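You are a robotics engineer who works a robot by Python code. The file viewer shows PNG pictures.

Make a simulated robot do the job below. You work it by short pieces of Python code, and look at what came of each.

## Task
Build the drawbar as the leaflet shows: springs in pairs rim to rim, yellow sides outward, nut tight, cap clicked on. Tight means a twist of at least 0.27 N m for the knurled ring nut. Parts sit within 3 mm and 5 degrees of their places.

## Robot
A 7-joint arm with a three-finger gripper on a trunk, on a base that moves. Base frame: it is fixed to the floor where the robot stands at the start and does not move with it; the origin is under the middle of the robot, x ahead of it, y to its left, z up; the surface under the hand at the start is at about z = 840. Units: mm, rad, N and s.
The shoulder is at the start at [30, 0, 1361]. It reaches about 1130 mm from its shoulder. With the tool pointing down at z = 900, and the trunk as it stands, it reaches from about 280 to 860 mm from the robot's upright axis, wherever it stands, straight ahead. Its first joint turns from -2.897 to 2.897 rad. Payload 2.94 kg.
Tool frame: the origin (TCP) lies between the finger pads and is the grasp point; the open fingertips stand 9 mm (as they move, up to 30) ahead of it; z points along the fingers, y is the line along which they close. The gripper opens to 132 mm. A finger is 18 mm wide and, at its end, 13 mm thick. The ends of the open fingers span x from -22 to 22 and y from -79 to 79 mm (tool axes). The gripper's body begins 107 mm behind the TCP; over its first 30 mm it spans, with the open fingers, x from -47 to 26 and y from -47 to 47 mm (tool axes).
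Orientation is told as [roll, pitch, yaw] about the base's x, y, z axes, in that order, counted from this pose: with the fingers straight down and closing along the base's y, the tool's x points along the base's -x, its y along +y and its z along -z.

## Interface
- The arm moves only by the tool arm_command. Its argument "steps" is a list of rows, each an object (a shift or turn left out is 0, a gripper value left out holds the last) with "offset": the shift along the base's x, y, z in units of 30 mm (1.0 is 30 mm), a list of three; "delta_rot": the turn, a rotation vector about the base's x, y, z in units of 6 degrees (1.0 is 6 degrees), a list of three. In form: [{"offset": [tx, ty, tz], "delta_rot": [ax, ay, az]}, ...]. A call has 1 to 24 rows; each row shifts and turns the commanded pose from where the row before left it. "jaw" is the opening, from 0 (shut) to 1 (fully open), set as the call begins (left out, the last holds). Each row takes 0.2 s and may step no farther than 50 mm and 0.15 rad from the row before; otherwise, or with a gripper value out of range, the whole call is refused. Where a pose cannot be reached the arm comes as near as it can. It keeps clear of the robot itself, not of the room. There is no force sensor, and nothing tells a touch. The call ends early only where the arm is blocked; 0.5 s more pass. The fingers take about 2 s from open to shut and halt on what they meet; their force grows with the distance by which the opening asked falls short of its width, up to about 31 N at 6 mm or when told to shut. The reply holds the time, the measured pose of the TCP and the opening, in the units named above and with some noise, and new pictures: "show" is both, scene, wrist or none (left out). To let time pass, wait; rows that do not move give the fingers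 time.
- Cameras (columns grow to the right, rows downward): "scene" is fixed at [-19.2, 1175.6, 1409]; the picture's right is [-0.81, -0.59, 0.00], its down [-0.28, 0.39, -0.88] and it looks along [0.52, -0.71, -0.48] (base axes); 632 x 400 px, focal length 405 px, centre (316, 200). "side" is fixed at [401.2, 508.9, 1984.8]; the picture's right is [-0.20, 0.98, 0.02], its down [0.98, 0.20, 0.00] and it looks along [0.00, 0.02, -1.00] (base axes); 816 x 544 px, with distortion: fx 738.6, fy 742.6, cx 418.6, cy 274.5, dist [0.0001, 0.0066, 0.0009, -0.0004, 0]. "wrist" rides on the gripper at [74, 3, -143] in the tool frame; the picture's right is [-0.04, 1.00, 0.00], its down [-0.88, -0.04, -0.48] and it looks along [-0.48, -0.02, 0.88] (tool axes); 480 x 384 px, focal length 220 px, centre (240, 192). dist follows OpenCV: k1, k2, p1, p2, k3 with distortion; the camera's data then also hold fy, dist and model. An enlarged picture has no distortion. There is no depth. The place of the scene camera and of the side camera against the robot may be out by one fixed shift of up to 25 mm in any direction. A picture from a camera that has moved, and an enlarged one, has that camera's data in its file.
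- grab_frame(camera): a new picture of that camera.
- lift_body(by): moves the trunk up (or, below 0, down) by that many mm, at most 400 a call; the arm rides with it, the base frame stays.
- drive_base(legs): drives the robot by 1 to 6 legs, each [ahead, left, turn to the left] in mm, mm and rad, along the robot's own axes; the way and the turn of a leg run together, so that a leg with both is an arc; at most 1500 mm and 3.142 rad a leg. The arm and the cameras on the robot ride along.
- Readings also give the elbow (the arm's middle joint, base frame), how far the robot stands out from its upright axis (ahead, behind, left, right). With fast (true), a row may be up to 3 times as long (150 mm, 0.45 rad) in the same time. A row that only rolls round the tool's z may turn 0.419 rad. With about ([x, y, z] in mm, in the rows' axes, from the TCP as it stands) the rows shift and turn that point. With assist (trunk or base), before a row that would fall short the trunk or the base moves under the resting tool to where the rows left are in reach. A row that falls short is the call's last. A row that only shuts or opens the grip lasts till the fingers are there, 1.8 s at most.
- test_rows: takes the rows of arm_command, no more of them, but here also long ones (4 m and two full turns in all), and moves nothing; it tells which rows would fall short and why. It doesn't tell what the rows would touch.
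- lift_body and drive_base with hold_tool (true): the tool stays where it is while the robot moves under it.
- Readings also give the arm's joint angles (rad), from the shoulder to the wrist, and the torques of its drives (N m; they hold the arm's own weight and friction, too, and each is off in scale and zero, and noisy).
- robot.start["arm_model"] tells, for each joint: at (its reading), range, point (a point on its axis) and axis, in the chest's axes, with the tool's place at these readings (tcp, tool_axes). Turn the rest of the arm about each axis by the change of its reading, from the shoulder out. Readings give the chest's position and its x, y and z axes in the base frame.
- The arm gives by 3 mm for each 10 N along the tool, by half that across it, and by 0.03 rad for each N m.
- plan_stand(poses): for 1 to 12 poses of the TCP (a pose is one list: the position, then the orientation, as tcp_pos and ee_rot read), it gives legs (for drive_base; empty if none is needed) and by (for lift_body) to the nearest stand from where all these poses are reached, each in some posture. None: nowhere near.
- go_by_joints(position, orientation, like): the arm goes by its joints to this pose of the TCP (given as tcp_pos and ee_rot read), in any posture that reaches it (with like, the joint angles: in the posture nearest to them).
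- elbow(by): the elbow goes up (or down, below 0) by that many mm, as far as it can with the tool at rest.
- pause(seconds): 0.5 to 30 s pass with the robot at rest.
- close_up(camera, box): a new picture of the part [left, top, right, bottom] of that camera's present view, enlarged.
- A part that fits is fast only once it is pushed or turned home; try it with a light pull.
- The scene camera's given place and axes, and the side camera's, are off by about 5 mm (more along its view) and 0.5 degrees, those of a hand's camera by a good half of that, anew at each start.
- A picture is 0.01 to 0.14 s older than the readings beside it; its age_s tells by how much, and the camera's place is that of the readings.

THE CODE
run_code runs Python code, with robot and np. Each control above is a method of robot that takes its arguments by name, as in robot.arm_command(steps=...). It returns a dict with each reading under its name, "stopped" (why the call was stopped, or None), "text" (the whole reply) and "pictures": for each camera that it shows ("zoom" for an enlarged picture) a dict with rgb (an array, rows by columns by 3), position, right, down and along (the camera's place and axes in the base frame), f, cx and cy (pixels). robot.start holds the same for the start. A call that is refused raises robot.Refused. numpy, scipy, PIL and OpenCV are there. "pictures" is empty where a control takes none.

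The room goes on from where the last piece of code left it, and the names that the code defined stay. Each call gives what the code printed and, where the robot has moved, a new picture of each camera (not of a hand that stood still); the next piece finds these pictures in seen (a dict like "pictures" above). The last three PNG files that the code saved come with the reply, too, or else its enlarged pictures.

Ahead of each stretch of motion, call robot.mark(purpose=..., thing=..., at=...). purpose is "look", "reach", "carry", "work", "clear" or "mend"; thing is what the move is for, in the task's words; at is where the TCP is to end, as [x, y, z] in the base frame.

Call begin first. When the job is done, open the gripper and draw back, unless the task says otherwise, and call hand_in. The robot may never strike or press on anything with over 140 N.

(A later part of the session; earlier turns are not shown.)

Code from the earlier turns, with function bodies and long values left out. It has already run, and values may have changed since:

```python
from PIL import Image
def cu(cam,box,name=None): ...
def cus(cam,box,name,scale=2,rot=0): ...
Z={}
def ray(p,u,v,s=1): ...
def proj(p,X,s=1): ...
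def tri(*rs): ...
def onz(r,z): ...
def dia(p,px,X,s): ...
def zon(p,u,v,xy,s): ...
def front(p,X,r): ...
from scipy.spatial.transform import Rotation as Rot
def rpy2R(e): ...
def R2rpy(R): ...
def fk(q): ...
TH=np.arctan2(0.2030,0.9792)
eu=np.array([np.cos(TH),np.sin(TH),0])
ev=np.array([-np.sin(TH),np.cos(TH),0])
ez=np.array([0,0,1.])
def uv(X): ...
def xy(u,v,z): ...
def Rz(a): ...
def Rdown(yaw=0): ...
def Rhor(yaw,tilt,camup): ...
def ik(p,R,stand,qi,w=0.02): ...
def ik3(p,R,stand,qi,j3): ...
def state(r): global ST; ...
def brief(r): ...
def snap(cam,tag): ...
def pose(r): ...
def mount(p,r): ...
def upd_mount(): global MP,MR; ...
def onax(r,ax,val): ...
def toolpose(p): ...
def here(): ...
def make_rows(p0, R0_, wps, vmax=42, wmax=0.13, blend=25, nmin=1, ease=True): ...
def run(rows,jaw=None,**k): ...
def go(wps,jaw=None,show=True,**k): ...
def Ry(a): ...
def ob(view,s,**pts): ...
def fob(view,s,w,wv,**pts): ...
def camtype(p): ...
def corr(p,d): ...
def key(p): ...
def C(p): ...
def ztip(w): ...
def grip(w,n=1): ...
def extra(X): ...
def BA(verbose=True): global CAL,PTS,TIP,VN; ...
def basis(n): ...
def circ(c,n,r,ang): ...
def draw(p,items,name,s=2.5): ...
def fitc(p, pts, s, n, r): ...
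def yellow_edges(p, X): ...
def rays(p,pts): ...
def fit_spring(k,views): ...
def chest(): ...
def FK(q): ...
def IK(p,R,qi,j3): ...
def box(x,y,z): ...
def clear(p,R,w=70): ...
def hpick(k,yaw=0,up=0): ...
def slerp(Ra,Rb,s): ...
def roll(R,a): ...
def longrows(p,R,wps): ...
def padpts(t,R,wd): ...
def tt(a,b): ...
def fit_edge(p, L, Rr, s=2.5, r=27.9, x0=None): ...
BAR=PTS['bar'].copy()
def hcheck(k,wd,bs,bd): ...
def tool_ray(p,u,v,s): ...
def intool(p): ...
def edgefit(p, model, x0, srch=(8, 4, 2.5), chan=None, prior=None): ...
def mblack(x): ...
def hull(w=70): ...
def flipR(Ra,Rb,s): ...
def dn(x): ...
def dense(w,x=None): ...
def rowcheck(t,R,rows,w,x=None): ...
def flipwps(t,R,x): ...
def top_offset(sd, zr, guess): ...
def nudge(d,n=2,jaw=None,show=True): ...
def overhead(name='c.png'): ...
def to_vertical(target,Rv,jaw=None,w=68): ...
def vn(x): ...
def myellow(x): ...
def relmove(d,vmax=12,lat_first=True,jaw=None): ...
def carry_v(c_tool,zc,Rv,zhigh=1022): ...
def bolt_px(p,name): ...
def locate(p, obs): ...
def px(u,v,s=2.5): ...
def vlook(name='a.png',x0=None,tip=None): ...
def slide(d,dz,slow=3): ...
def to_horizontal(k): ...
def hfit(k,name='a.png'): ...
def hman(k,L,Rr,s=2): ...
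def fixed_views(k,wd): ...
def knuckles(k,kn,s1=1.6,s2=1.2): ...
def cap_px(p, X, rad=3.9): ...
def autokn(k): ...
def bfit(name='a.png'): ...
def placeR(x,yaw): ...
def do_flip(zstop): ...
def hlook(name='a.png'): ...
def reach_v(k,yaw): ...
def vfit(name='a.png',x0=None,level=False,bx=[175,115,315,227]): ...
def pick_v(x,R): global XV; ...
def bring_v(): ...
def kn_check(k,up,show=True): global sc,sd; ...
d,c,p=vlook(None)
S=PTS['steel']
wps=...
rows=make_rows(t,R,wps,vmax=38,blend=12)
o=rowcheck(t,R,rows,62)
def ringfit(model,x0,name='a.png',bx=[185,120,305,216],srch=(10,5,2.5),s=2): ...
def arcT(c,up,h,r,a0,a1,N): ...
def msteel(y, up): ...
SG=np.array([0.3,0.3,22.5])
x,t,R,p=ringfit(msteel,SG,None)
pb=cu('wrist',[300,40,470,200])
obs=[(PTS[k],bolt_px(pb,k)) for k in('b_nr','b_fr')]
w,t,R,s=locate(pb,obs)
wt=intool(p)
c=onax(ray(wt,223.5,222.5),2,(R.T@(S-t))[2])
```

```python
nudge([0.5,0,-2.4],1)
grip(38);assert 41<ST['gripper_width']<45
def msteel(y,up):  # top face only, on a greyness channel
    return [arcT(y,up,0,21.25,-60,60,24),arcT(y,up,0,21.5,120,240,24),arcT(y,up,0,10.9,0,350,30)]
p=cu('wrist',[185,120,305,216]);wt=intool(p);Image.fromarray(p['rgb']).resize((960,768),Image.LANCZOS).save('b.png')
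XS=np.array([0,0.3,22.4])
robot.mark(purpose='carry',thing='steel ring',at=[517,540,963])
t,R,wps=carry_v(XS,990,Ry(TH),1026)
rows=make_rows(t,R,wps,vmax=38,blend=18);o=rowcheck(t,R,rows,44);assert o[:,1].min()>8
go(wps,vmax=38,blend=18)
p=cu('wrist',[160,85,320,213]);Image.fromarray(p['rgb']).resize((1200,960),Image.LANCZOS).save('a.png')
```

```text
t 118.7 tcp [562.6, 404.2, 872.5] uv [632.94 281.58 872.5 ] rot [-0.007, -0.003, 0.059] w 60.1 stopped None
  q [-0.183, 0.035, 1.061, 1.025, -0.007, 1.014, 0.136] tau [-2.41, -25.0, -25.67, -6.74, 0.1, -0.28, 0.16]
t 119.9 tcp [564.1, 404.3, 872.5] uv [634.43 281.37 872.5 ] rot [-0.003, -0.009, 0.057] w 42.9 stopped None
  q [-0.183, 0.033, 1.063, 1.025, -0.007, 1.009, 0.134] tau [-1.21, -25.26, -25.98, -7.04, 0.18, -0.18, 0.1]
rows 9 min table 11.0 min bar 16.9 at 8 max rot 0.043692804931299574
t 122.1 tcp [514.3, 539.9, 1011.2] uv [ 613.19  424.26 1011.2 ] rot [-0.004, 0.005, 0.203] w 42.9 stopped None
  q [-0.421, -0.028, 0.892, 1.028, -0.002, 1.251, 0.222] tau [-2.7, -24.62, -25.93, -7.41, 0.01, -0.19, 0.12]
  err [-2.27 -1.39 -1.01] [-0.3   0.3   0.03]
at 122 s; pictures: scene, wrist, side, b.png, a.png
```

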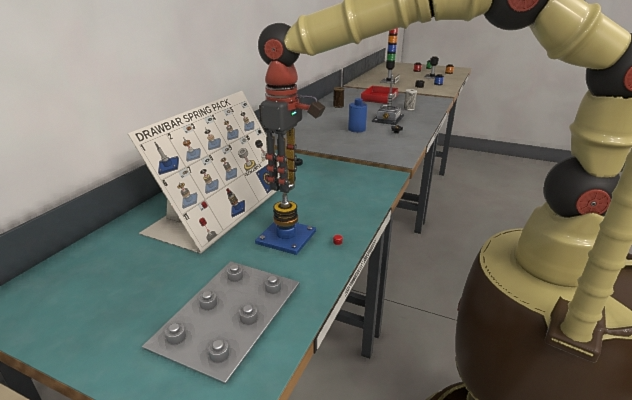

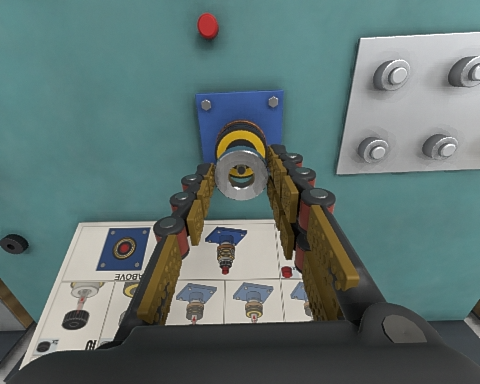

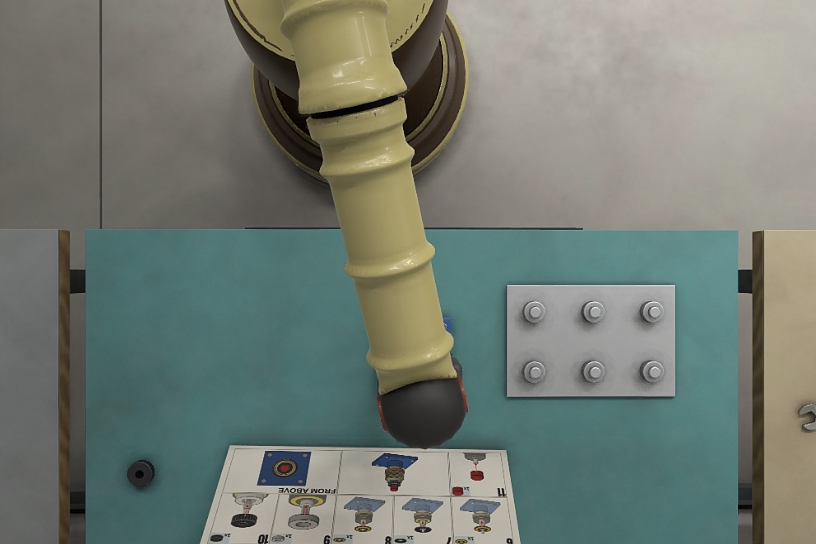

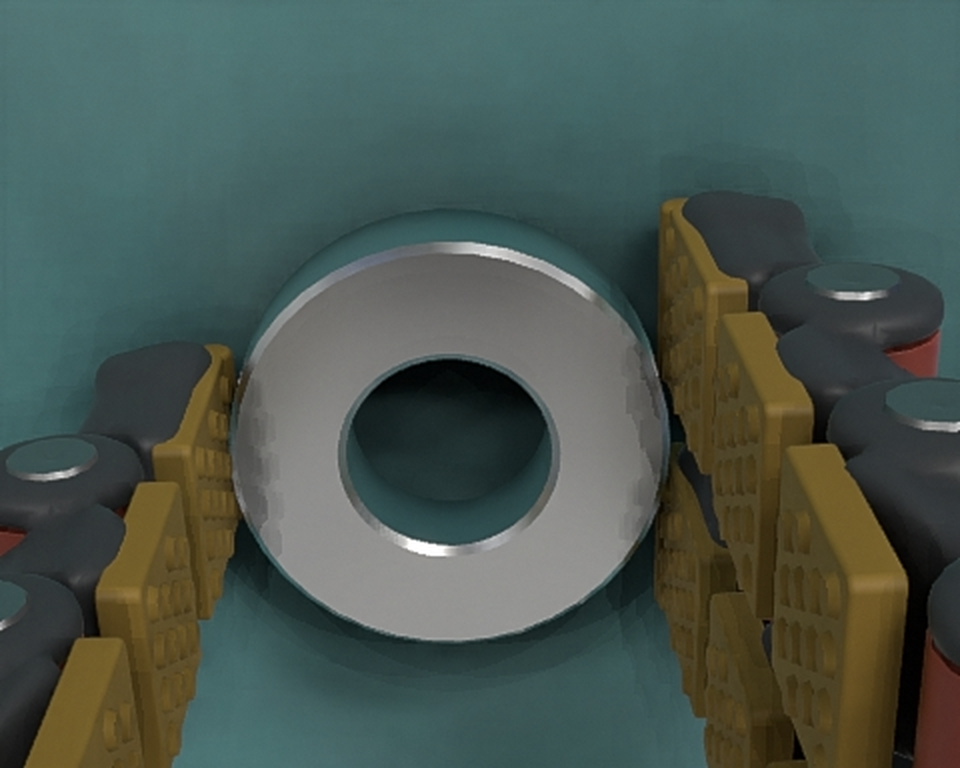

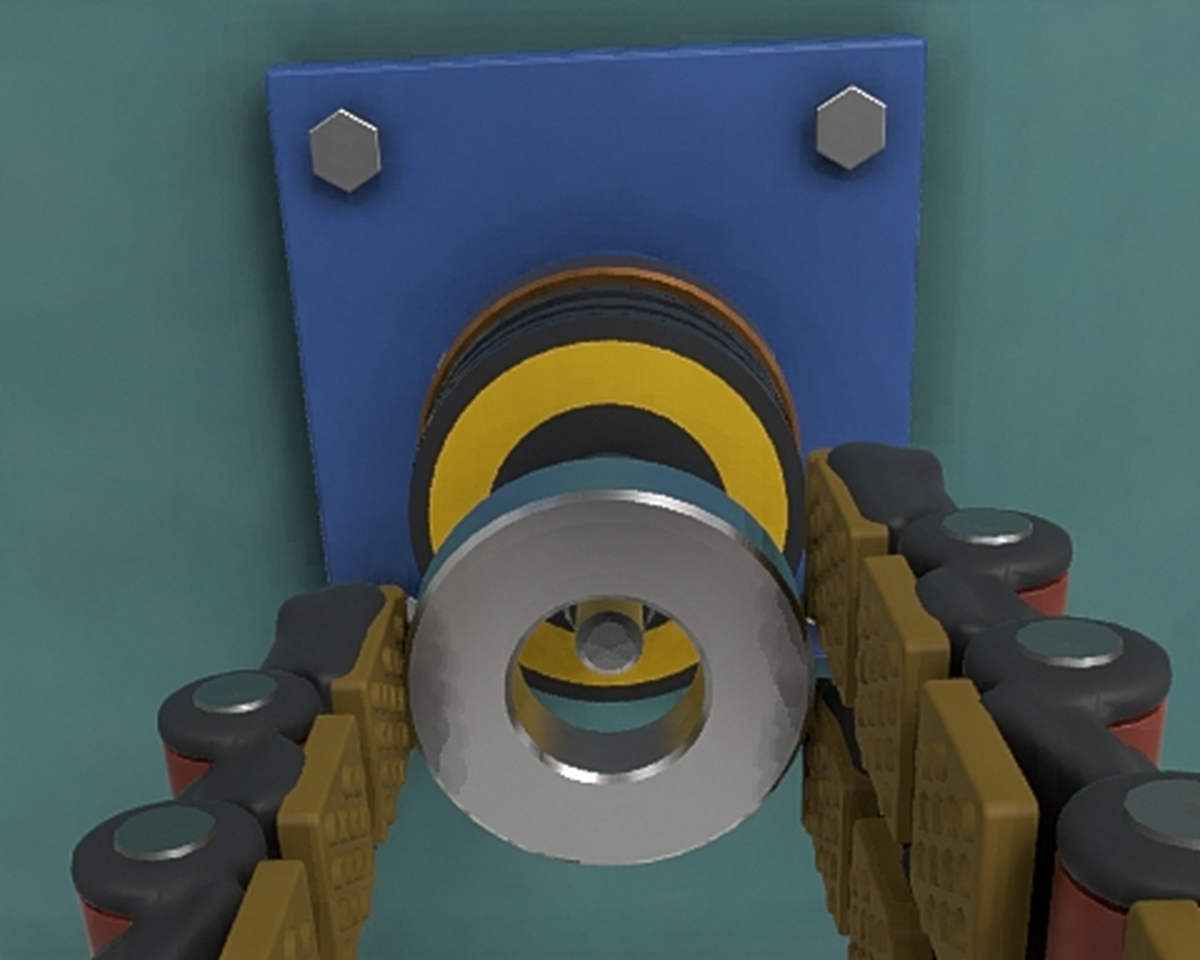

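```python
XS=onax(ray(wt,449.5,456,2),2,22.6);print(XS)
def plook(ct,name='a.png',rr=(10.9,)):
    p=cu('wrist',[160,85,320,213])
    obs=[(PTS[k],bolt_px(p,k)) for k in('b_nr','b_nl')];w,t,R,s=locate(p,obs);c=t+R@ct
    g=np.linspace(0,2*np.pi,24);d=BAR-c;d[2]=0
    if name: draw(w,[(circ(BAR,ez,2.9,g),'red')]+[(circ(c,ez,r_,g),'lime') for r_ in rr],name,2)
    print('part',c,'need',d[:2],'tip px(2x)',proj(w,BAR,2));return d,c,p
d,c,p=plook(XS,None);assert abs(d).max()<5
relmove([d[0]+0.6,d[1],952.5-c[2]],vmax=14)
d,c,p=plook(XS)
```

```text
[-0.72  0.01 22.6 ]
part [515.5  539.78 988.87] need [1.78 0.27] tip px(2x) [486.37 514.16]
t 123.3 tcp [517.6, 539.6, 973.6] uv [616.36 423.29 973.6 ] rot [-0.004, 0.005, 0.203] w 42.9 stopped None
  q [-0.419, -0.01, 0.923, 1.044, -0.002, 1.185, 0.22] tau [-1.23, -24.86, -25.98, -7.07, 0.08, -0.3, 0.13]
part [518.22 539.87 952.69] need [-0.93  0.18] tip px(2x) [490.09 610.06]
at 123 s; pictures: scene, wrist, side, a.png
```

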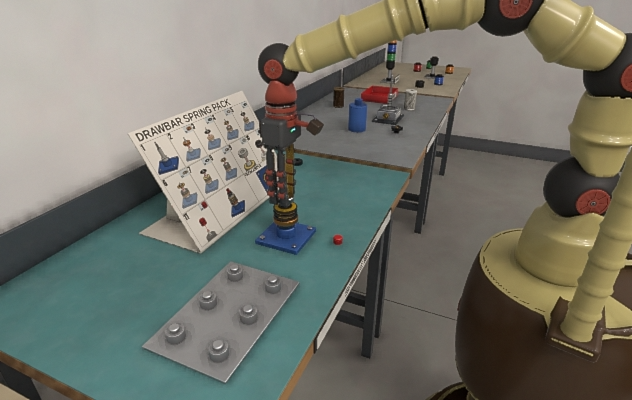

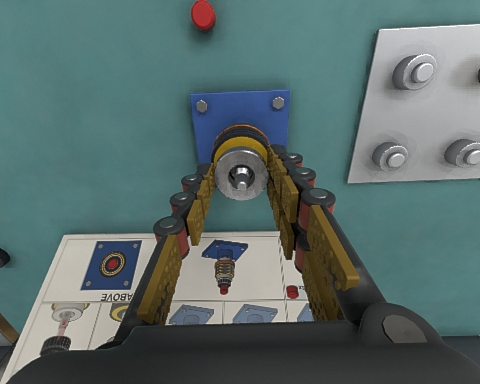

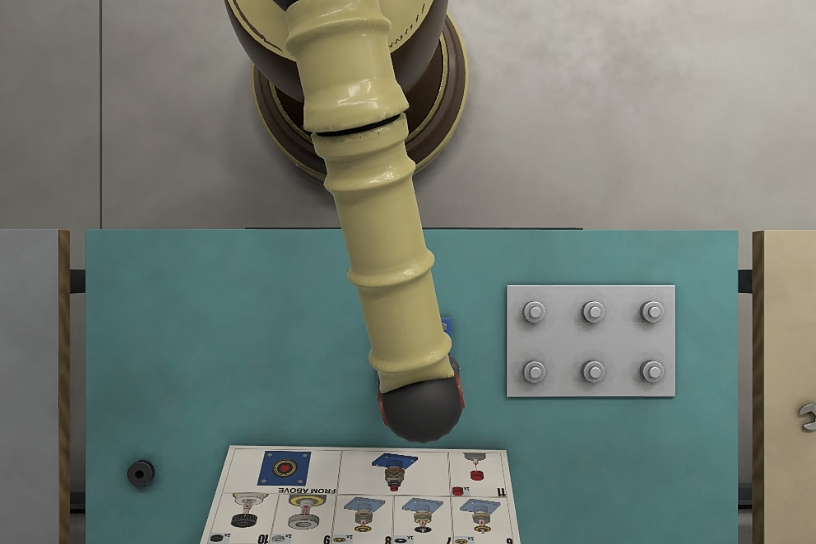

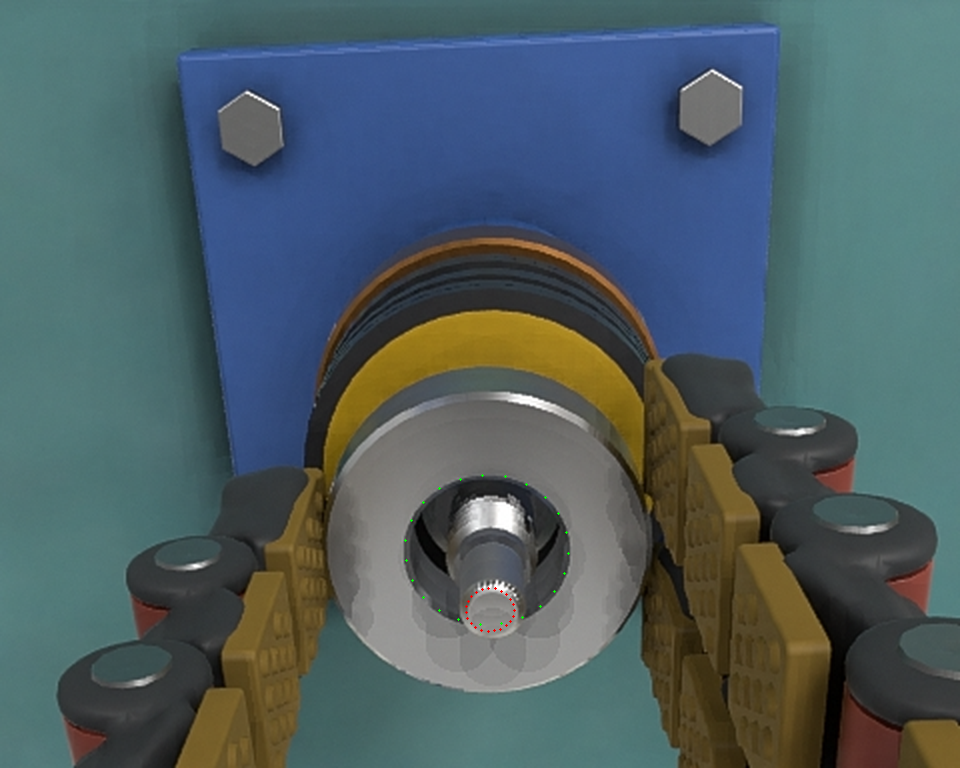

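```python
slide([-0.8,0.2],940.5-c[2])
d,c,p=plook(XS,None)
cus('scene',[255,175,325,235],'b.png',1.3);
```

```text
t 124.6 tcp [516.6, 540.1, 961.4] uv [615.48 423.99 961.4 ] rot [-0.003, 0.008, 0.205] w 42.9 stopped None
  q [-0.419, -0.002, 0.934, 1.049, -0.002, 1.164, 0.222] tau [-2.17, -24.17, -26.65, -7.58, -0.16, -0.39, 0.14]
part [518.06 540.23 939.9 ] need [-0.78 -0.18] tip px(2x) [487.55 661.88]
at 125 s; pictures: scene, wrist, side, b.png
```

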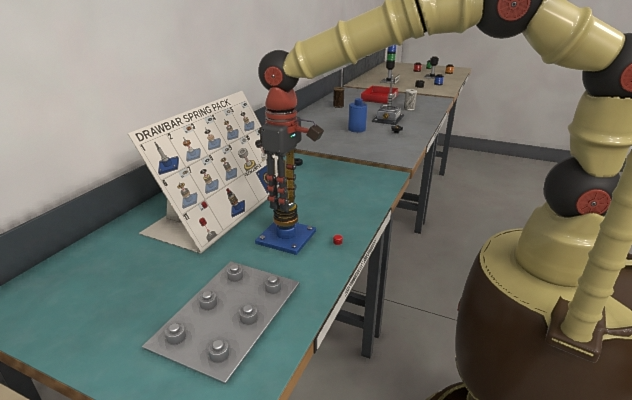

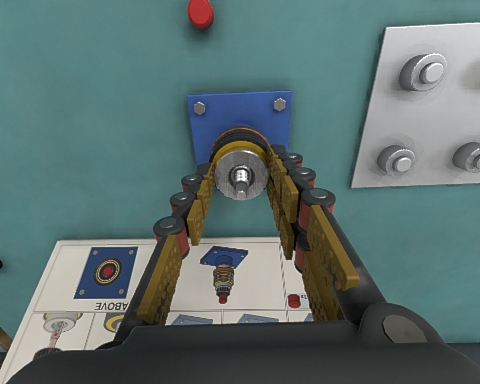

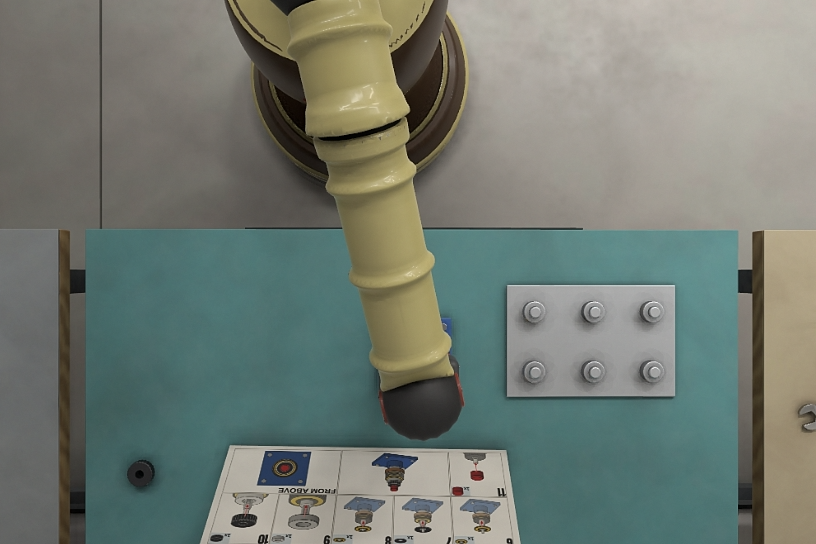

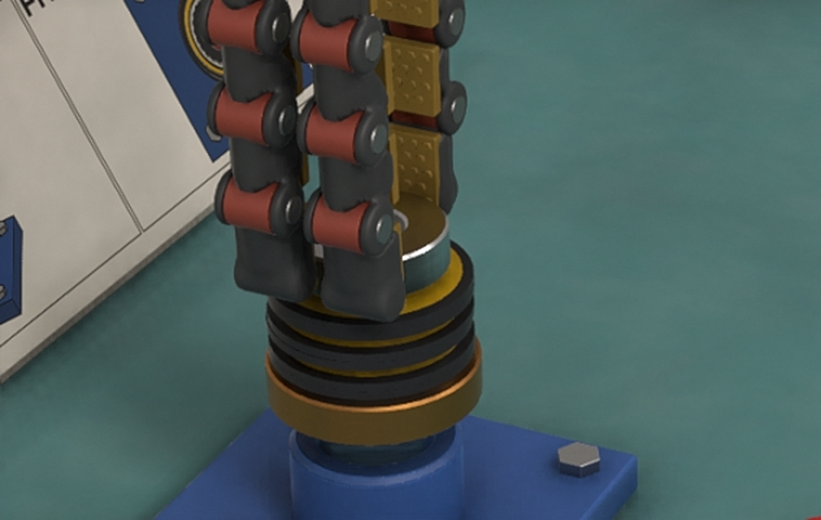

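```python
robot.mark(purpose='clear',thing='steel ring',at=[517,540,1010])
grip(56)
N=PTS['nut'];t,R=here();YN=TH+1.25
robot.mark(purpose='reach',thing='knurled ring nut',at=[N[0],N[1],874])
wps=[(np.r_[t[:2],1016],R),(xy(640,300,1012),Ry(TH+0.35)),(xy(745,60,975),Ry(TH+1.05)),(np.r_[N[:2],935],Ry(YN)),(np.r_[N[:2],900],Ry(YN))]
rows=make_rows(t,R,wps,vmax=42,blend=12);o=rowcheck(t,R,rows,56);assert o[:,1].min()>10
tr=robot.test_rows(steps=rows)['text'];print(tr);assert 'every' in tr
go(wps,vmax=42,blend=12)
p=cu('wrist',[195,120,295,200]);Z['wn']=p;Image.fromarray(p['rgb']).resize((960,768),Image.LANCZOS).save('a.png')
cus('scene',[255,175,325,240],'b.png',1.3);
```

```text
t 125.6 tcp [517.1, 539.9, 961.9] uv [615.93 423.69 961.9 ] rot [-0.005, 0.008, 0.205] w 55.4 stopped None
  q [-0.419, -0.019, 0.976, 1.009, -0.002, 1.18, 0.222] tau [-1.99, -23.62, -26.13, -7.14, 0.04, -0.2, 0.19]
rows 15 min table 31.0 min bar 13.8 at 2 max rot 0.1140261598852954
every row is in reach
t 129.8 tcp [774.4, 171.5, 896.9] uv [793.09  10.73 896.9 ] rot [0.008, -0.003, 1.452] w 55.4 stopped None
  q [0.155, 0.853, 0.48, 0.393, 0.003, 1.417, -1.602] tau [-2.34, -39.32, -26.77, -7.57, 0.03, -0.06, 0.14]
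  err [ 0.95 -0.56 -4.15] [ 0.08  0.46 -0.06]
at 130 s; pictures: scene, wrist, side, a.png, b.png
```

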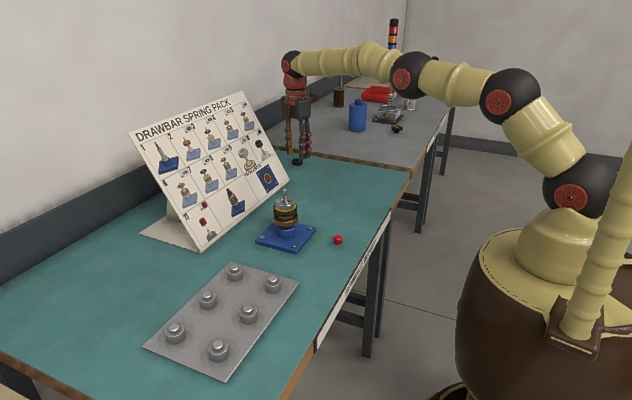

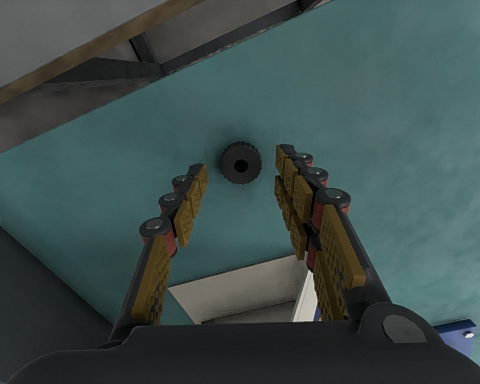

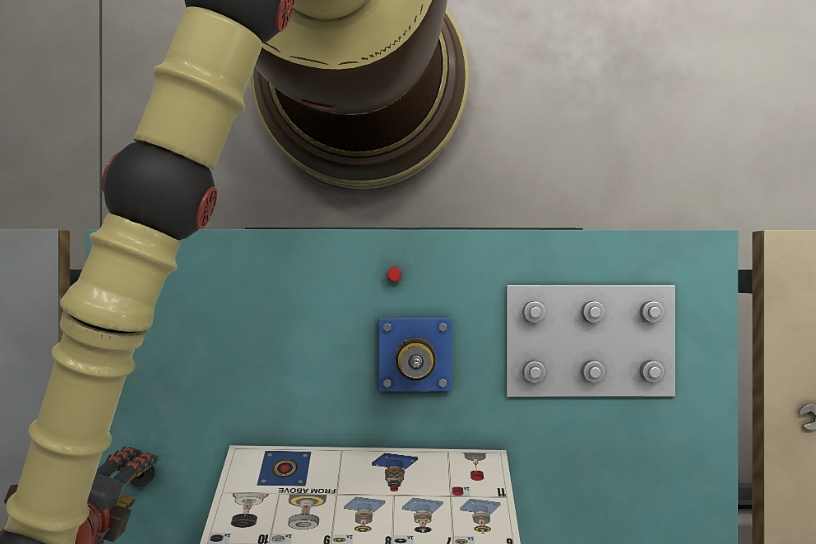

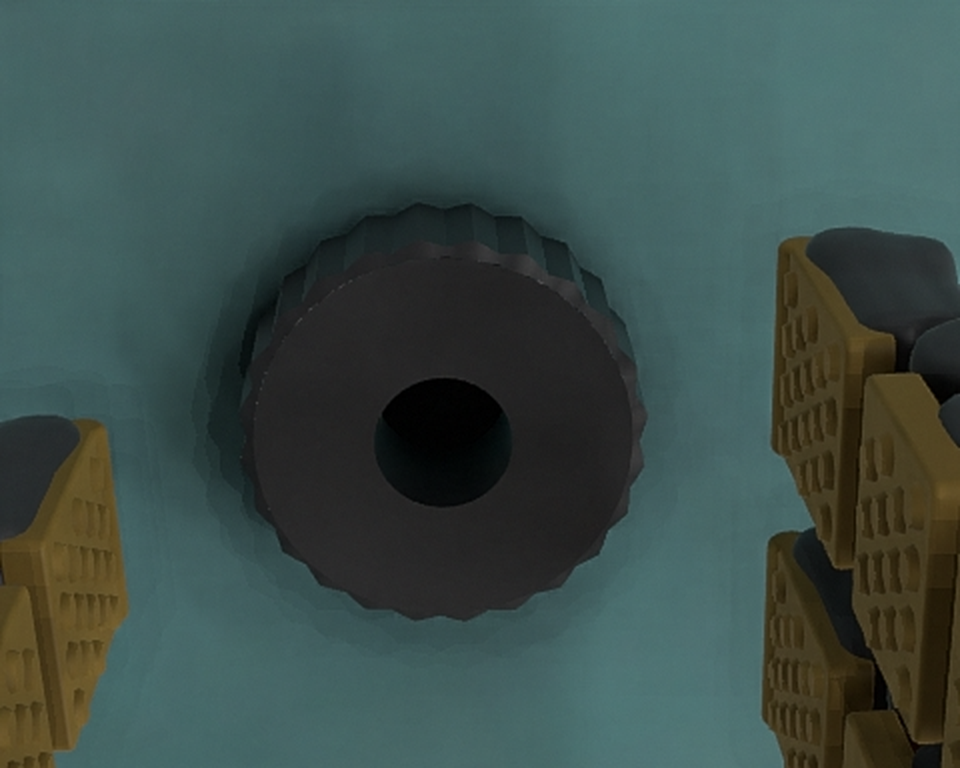

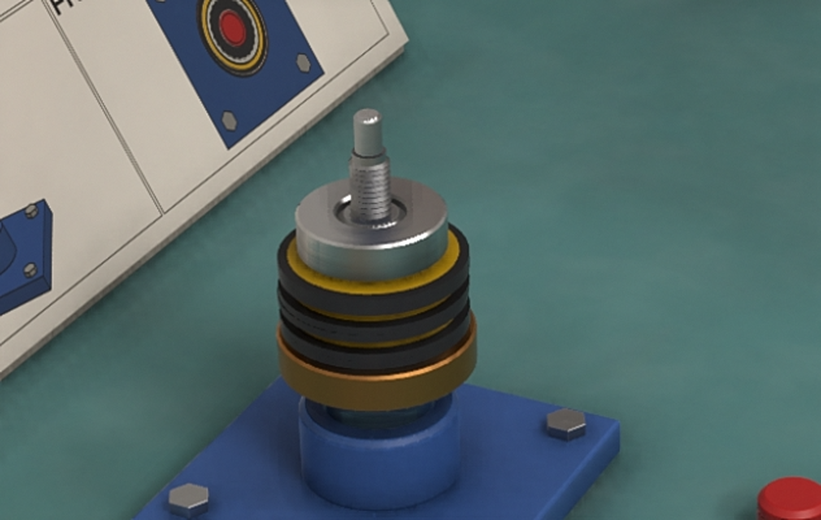

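```python
wt=intool(p);t,R=toolpose(p);print('N in tool',R.T@(N-t),'reading',R.T@(N-ST['tcp_pos']))
for zt in (39,41,43):
    f=lambda u,v,h:onax(ray(wt,u,v,2),2,zt+h)
    print(zt,f(443.5,443,0),'OD',np.linalg.norm(f(240,460,1)-f(648,415,1)),'face',np.linalg.norm(f(254,438,0)-f(633,438,0)),'ID',np.linalg.norm(f(375,442,0)-f(512,442,0)))
c=onax(ray(wt,443.5,443,2),2,41)
o,d=ray(wt,471,203,2);tt_=np.linspace(150,240,9000);P=o+np.outer(tt_,d);i=np.argmin(abs(np.linalg.norm(P[:,:2]-c[:2],axis=1)-18.8));print('height',P[i,2]-41)
sd=C(Z['sd_r']);print('side OD',dia(sd,81,N,1.5))
sc=C(Z['sc_r']);print('scene OD',dia(sc,90,N,2),'bottom',zon(sc,309,127,front(sc,N,18.8),2),N)
```

```text
N in tool [-0.42  0.66 42.12] reading [-0.14  0.15 43.17]
39 [ 2.    0.25 39.  ] OD 36.939982646250236 face 33.9047531628057 ID 12.267699919430553
41 [ 1.2   0.23 41.  ] OD 37.356364114925476 face 34.28908809944193 ID 12.406763184352922
43 [ 0.4   0.21 43.  ] OD 37.77274558360071 face 34.67342303607818 ID 12.545826449275289
height 12.063505094907526
side OD 37.180764876166045
scene OD 38.08182037240784 bottom [762.57 186.72 840.85] [773.92 171.72 853.73]
at 130 s; pictures: none, as the robot has not moved
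```

```python
relmove(R@(np.array([0.8,0.23,42])-[0,0.2,20.3]))
p=cu('wrist',[195,130,295,210]);Z['wn2']=p;Image.fromarray(p['rgb']).resize((960,768),Image.LANCZOS).save('a.png')
```

```text
t 131.0 tcp [775.7, 169.4, 876.8] uv [793.94   8.41 876.8 ] rot [0.008, -0.003, 1.452] w 55.7 stopped None
  q [0.157, 0.864, 0.494, 0.401, 0.003, 1.386, -1.604] tau [-1.25, -38.78, -27.51, -8.01, 0.07, -0.05, 0.13]
at 131 s; pictures: scene, wrist, side, a.png
```

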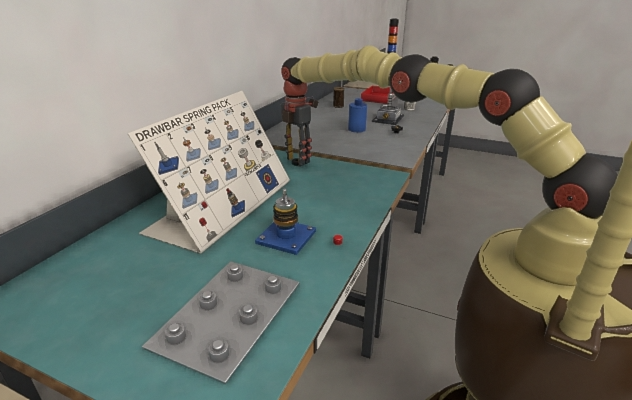

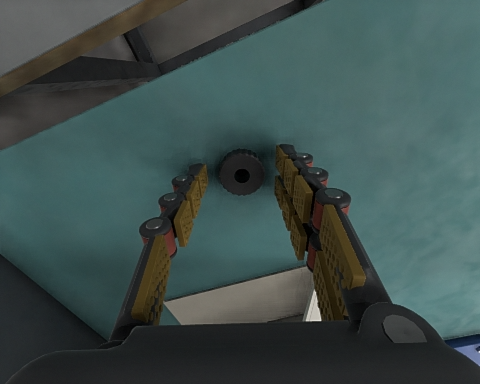

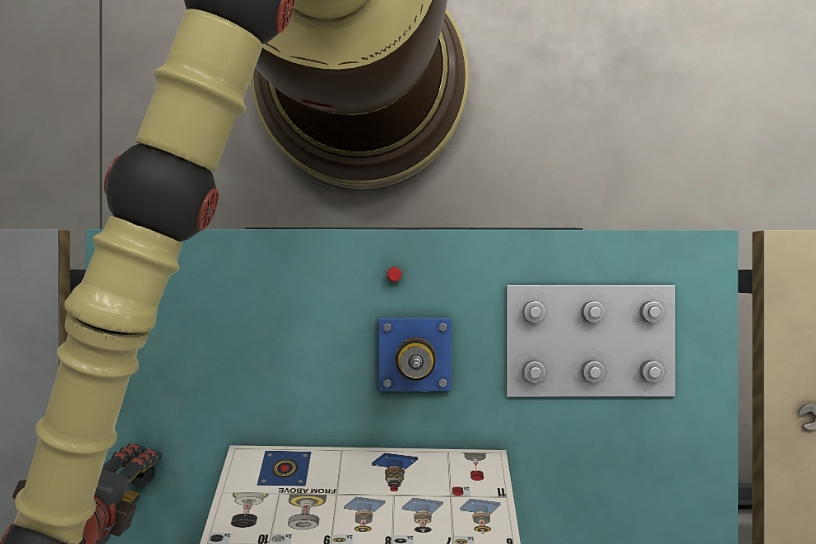

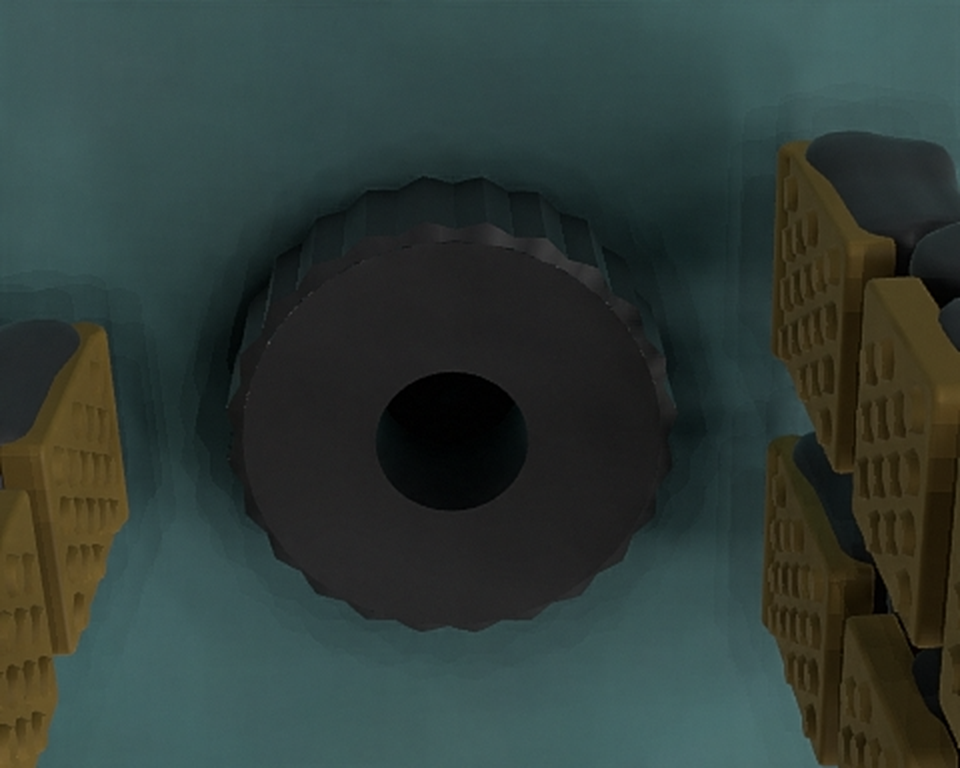

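```python
wt=intool(p)
for zt in (20,21,22,23):
    f=lambda u,v,h:onax(ray(wt,u,v,2),2,zt+h)
    print(zt,f(452,442,0),'face',np.linalg.norm(f(244,436,0)-f(661,436,0)),'ID',np.linalg.norm(f(376,441,0)-f(528,441,0)))
grip(27);assert 34<ST['gripper_width']<39
p=cu('wrist',[195,130,295,210]);Z['wn3']=p;Image.fromarray(p['rgb']).resize((960,768),Image.LANCZOS).save('a.png')
YS=TH+3.0
t,R=here();pe=np.r_[BAR[:2],1014]
wps=[(t+[0,0,40],R),(xy(740,70,990),Ry(YN+0.3)),(xy(650,300,1030),Ry(YS-0.35)),(np.r_[pe[:2],1028],Ry(YS)),(pe,Ry(YS))]
rows=make_rows(t,R,wps,vmax=40,blend=15);o=rowcheck(t,R,rows,38)
print(robot.test_rows(steps=rows)['text'])
tt_,RR=t,R
for r_ in rows:
    tt_=tt_+np.array(r_['offset'])*30;RR=Rot.from_rotvec(np.array(r_['delta_rot'])*np.radians(6)).as_matrix()@RR
    P=tt_+hull(38)@RR.T;U=np.stack([P@eu,P@ev,P[:,2]],1);m=U[:,1]>120
    if m.any(): print(round((750+(U[m,2]-840)*0.45-U[m,0]).min()),end=' ')
```

```text
20 [ 1.28  0.76 20.  ] face 34.06443679621435 ID 12.432174011064491
21 [ 0.82  0.76 21.  ] face 34.280810411467826 ID 12.511141834672635
22 [ 0.37  0.75 22.  ] face 34.4971840267213 ID 12.59010965828078
23 [-0.08  0.74 23.  ] face 34.71355764197476 ID 12.669077481888923
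t 132.2 tcp [774.8, 168.9, 877.1] uv [792.95   8.1  877.1 ] rot [0.01, -0.003, 1.452] w 36.7 stopped None
  q [0.157, 0.864, 0.492, 0.401, 0.003, 1.388, -1.604] tau [-1.63, -39.03, -27.45, -7.97, 0.01, -0.13, 0.09]
rows 18 min table 14.0 min bar 16.2 at 17 max rot 0.12379068488688348
every row is in reach
122 54 60 72 83 96 109 123 138 151 164 177 183 179
at 132 s; pictures: scene, wrist, side, a.png
```

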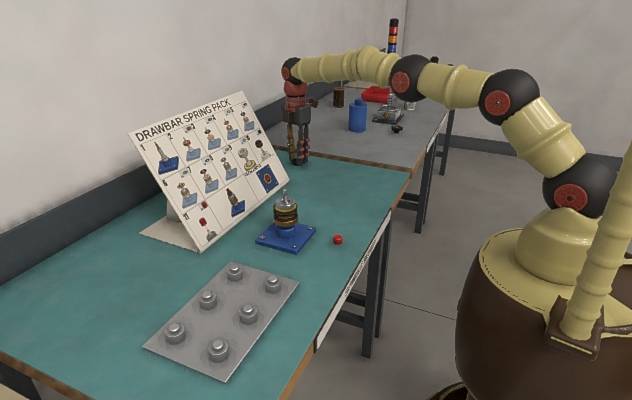

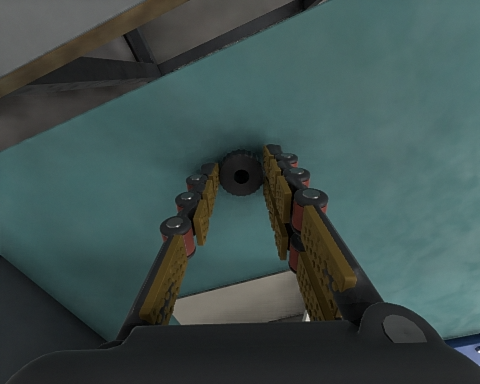

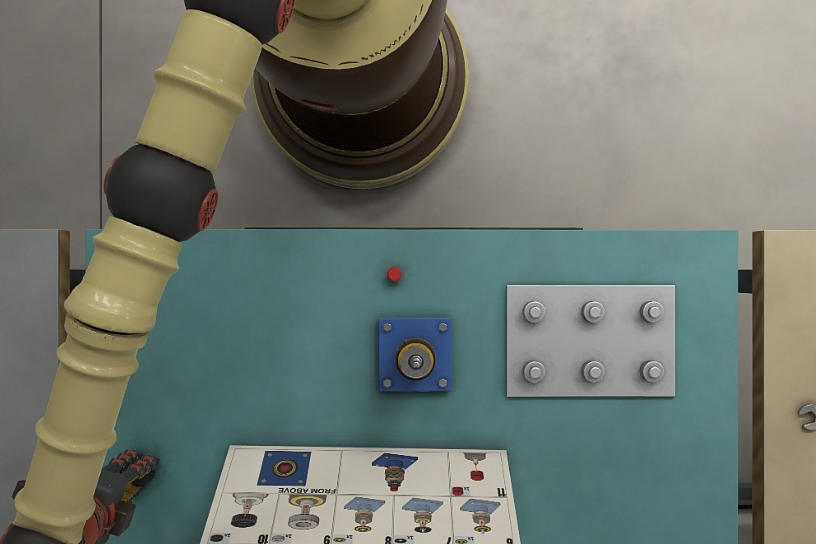

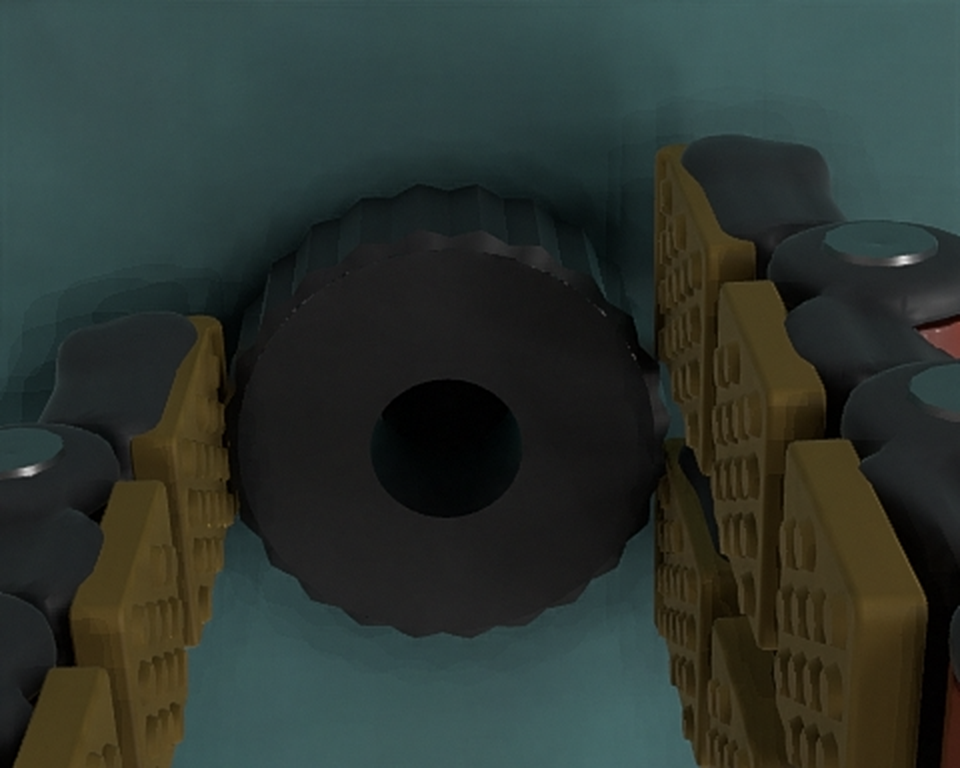

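```python
XN=onax(ray(intool(p),446.5,449.5,2),2,22);print(XN)
robot.mark(purpose='carry',thing='knurled ring nut',at=[517,540,990])
go(wps,vmax=40,blend=15)
def plook(ct,name='a.png',rr=(10.9,),bolts=('b_nr','b_nl'),bx=[160,80,320,208]):
    p=cu('wrist',bx)
    obs=[(PTS[k],bolt_px(p,k)) for k in bolts];w,t,R,s=locate(p,obs);c=t+R@ct
    g=np.linspace(0,2*np.pi,24);d=BAR-c;d[2]=0
    if name: draw(w,[(circ(BAR,ez,2.9,g),'red')]+[(circ(c,ez,r_,g),'lime') for r_ in rr],name,2)
    print('part',c,'need',d[:2],'tip px(2x)',proj(w,BAR,2),'res',s.fun[:4],'up in tool',R.T@ez*1000);return d,c,p
d,c,p=plook(XN,rr=(6.25,),bolts=('b_fr','b_fl'))
cus('scene',[255,165,325,225],'b.png',1.5);
```

```text
[-0.28  0.28 22.  ]
t 137.2 tcp [519.1, 539.7, 1015.5] uv [ 617.85  423.09 1015.5 ] rot [-0.006, -0.001, -3.081] w 36.7 stopped None
  q [-0.415, -0.007, 0.859, 1.035, 0.007, 1.25, -2.784] tau [-2.83, -24.8, -26.6, -7.28, -0.14, -0.12, 0.13]
  err [1.91 1.54 0.66] [ 0.29  0.03 -0.15]
part [518.47 541.04 993.09] need [-1.18 -0.99] tip px(2x) [494.97 527.05] res [ 0.11  0.07 -0.09 -0.04] up in tool [  -0.42   -4.88 -999.99]
at 137 s; pictures: scene, wrist, side, a.png, b.png
```

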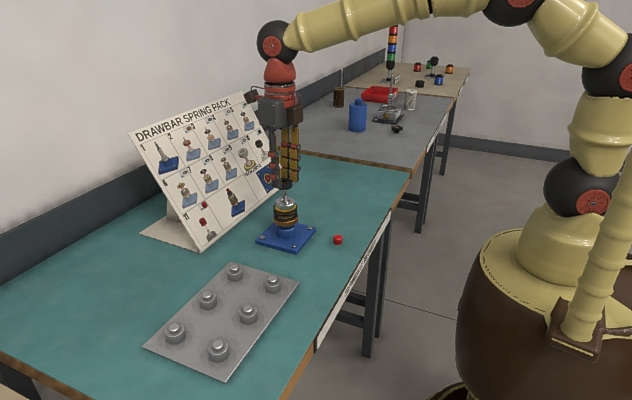

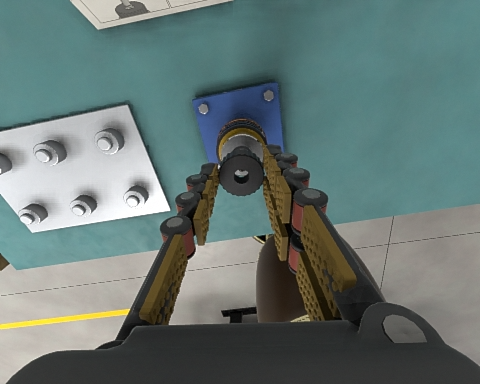

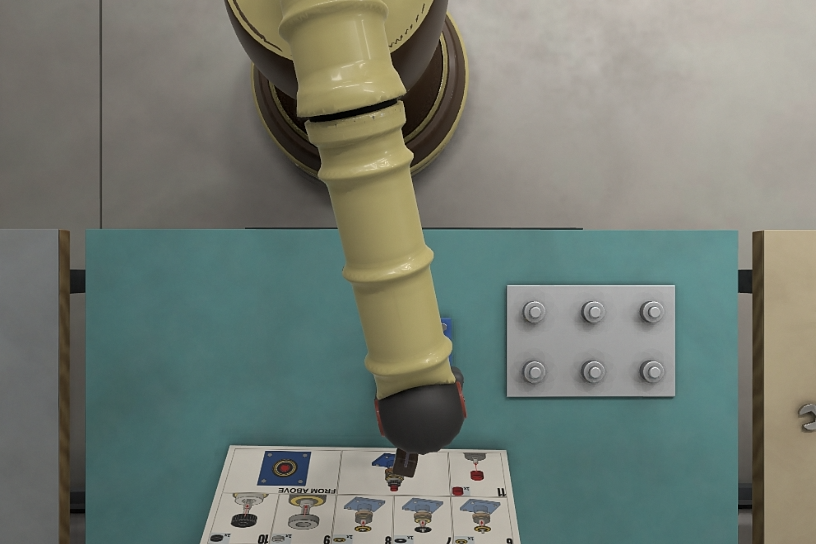

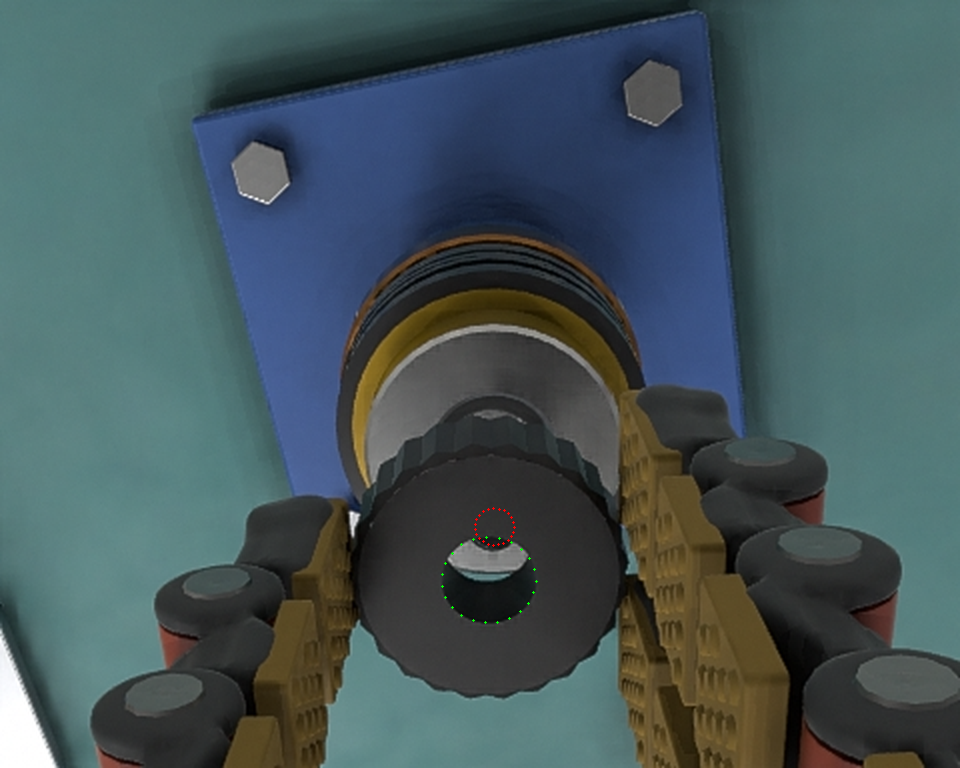

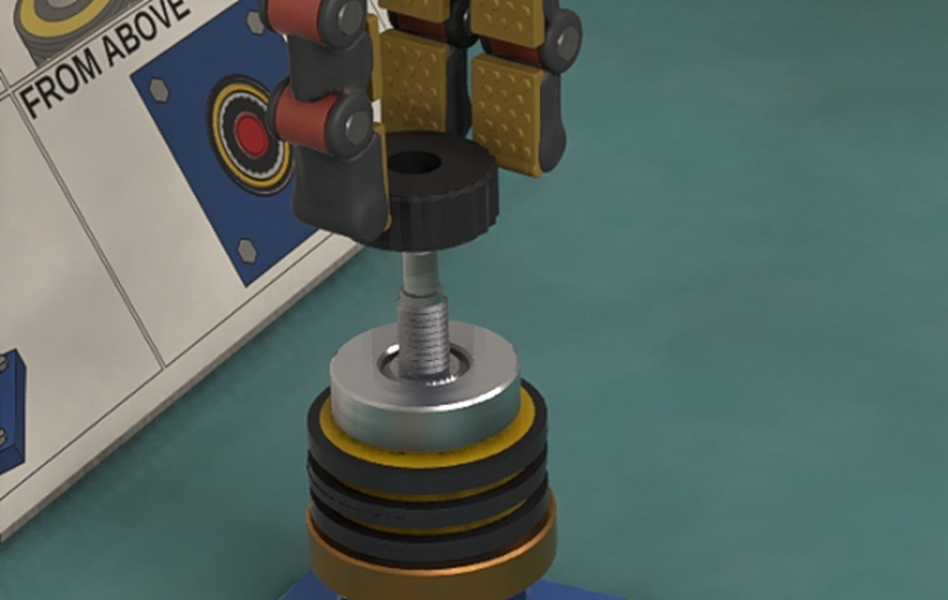

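```python
relmove([d[0]+0.4,d[1],974.5-c[2]],vmax=7)
d,c,p=plook(XN,rr=(6.25,),bolts=('b_fr','b_fl'))
cus('scene',[255,170,325,230],'b.png',1.5);
```

```text
t 138.4 tcp [516.6, 539.9, 995.2] uv [615.44 423.79 995.2 ] rot [-0.006, -0.001, -3.081] w 36.7 stopped None
  q [-0.415, -0.009, 0.878, 1.054, 0.007, 1.213, -2.786] tau [-1.57, -24.58, -25.86, -8.01, 0.01, -0.22, 0.12]
part [517.32 539.63 974.46] need [-0.03  0.42] tip px(2x) [485.73 571.82] res [-0.   -0.15 -0.08  0.22] up in tool [  -2.76   -6.33 -999.98]
at 138 s; pictures: scene, wrist, side, a.png, b.png
```

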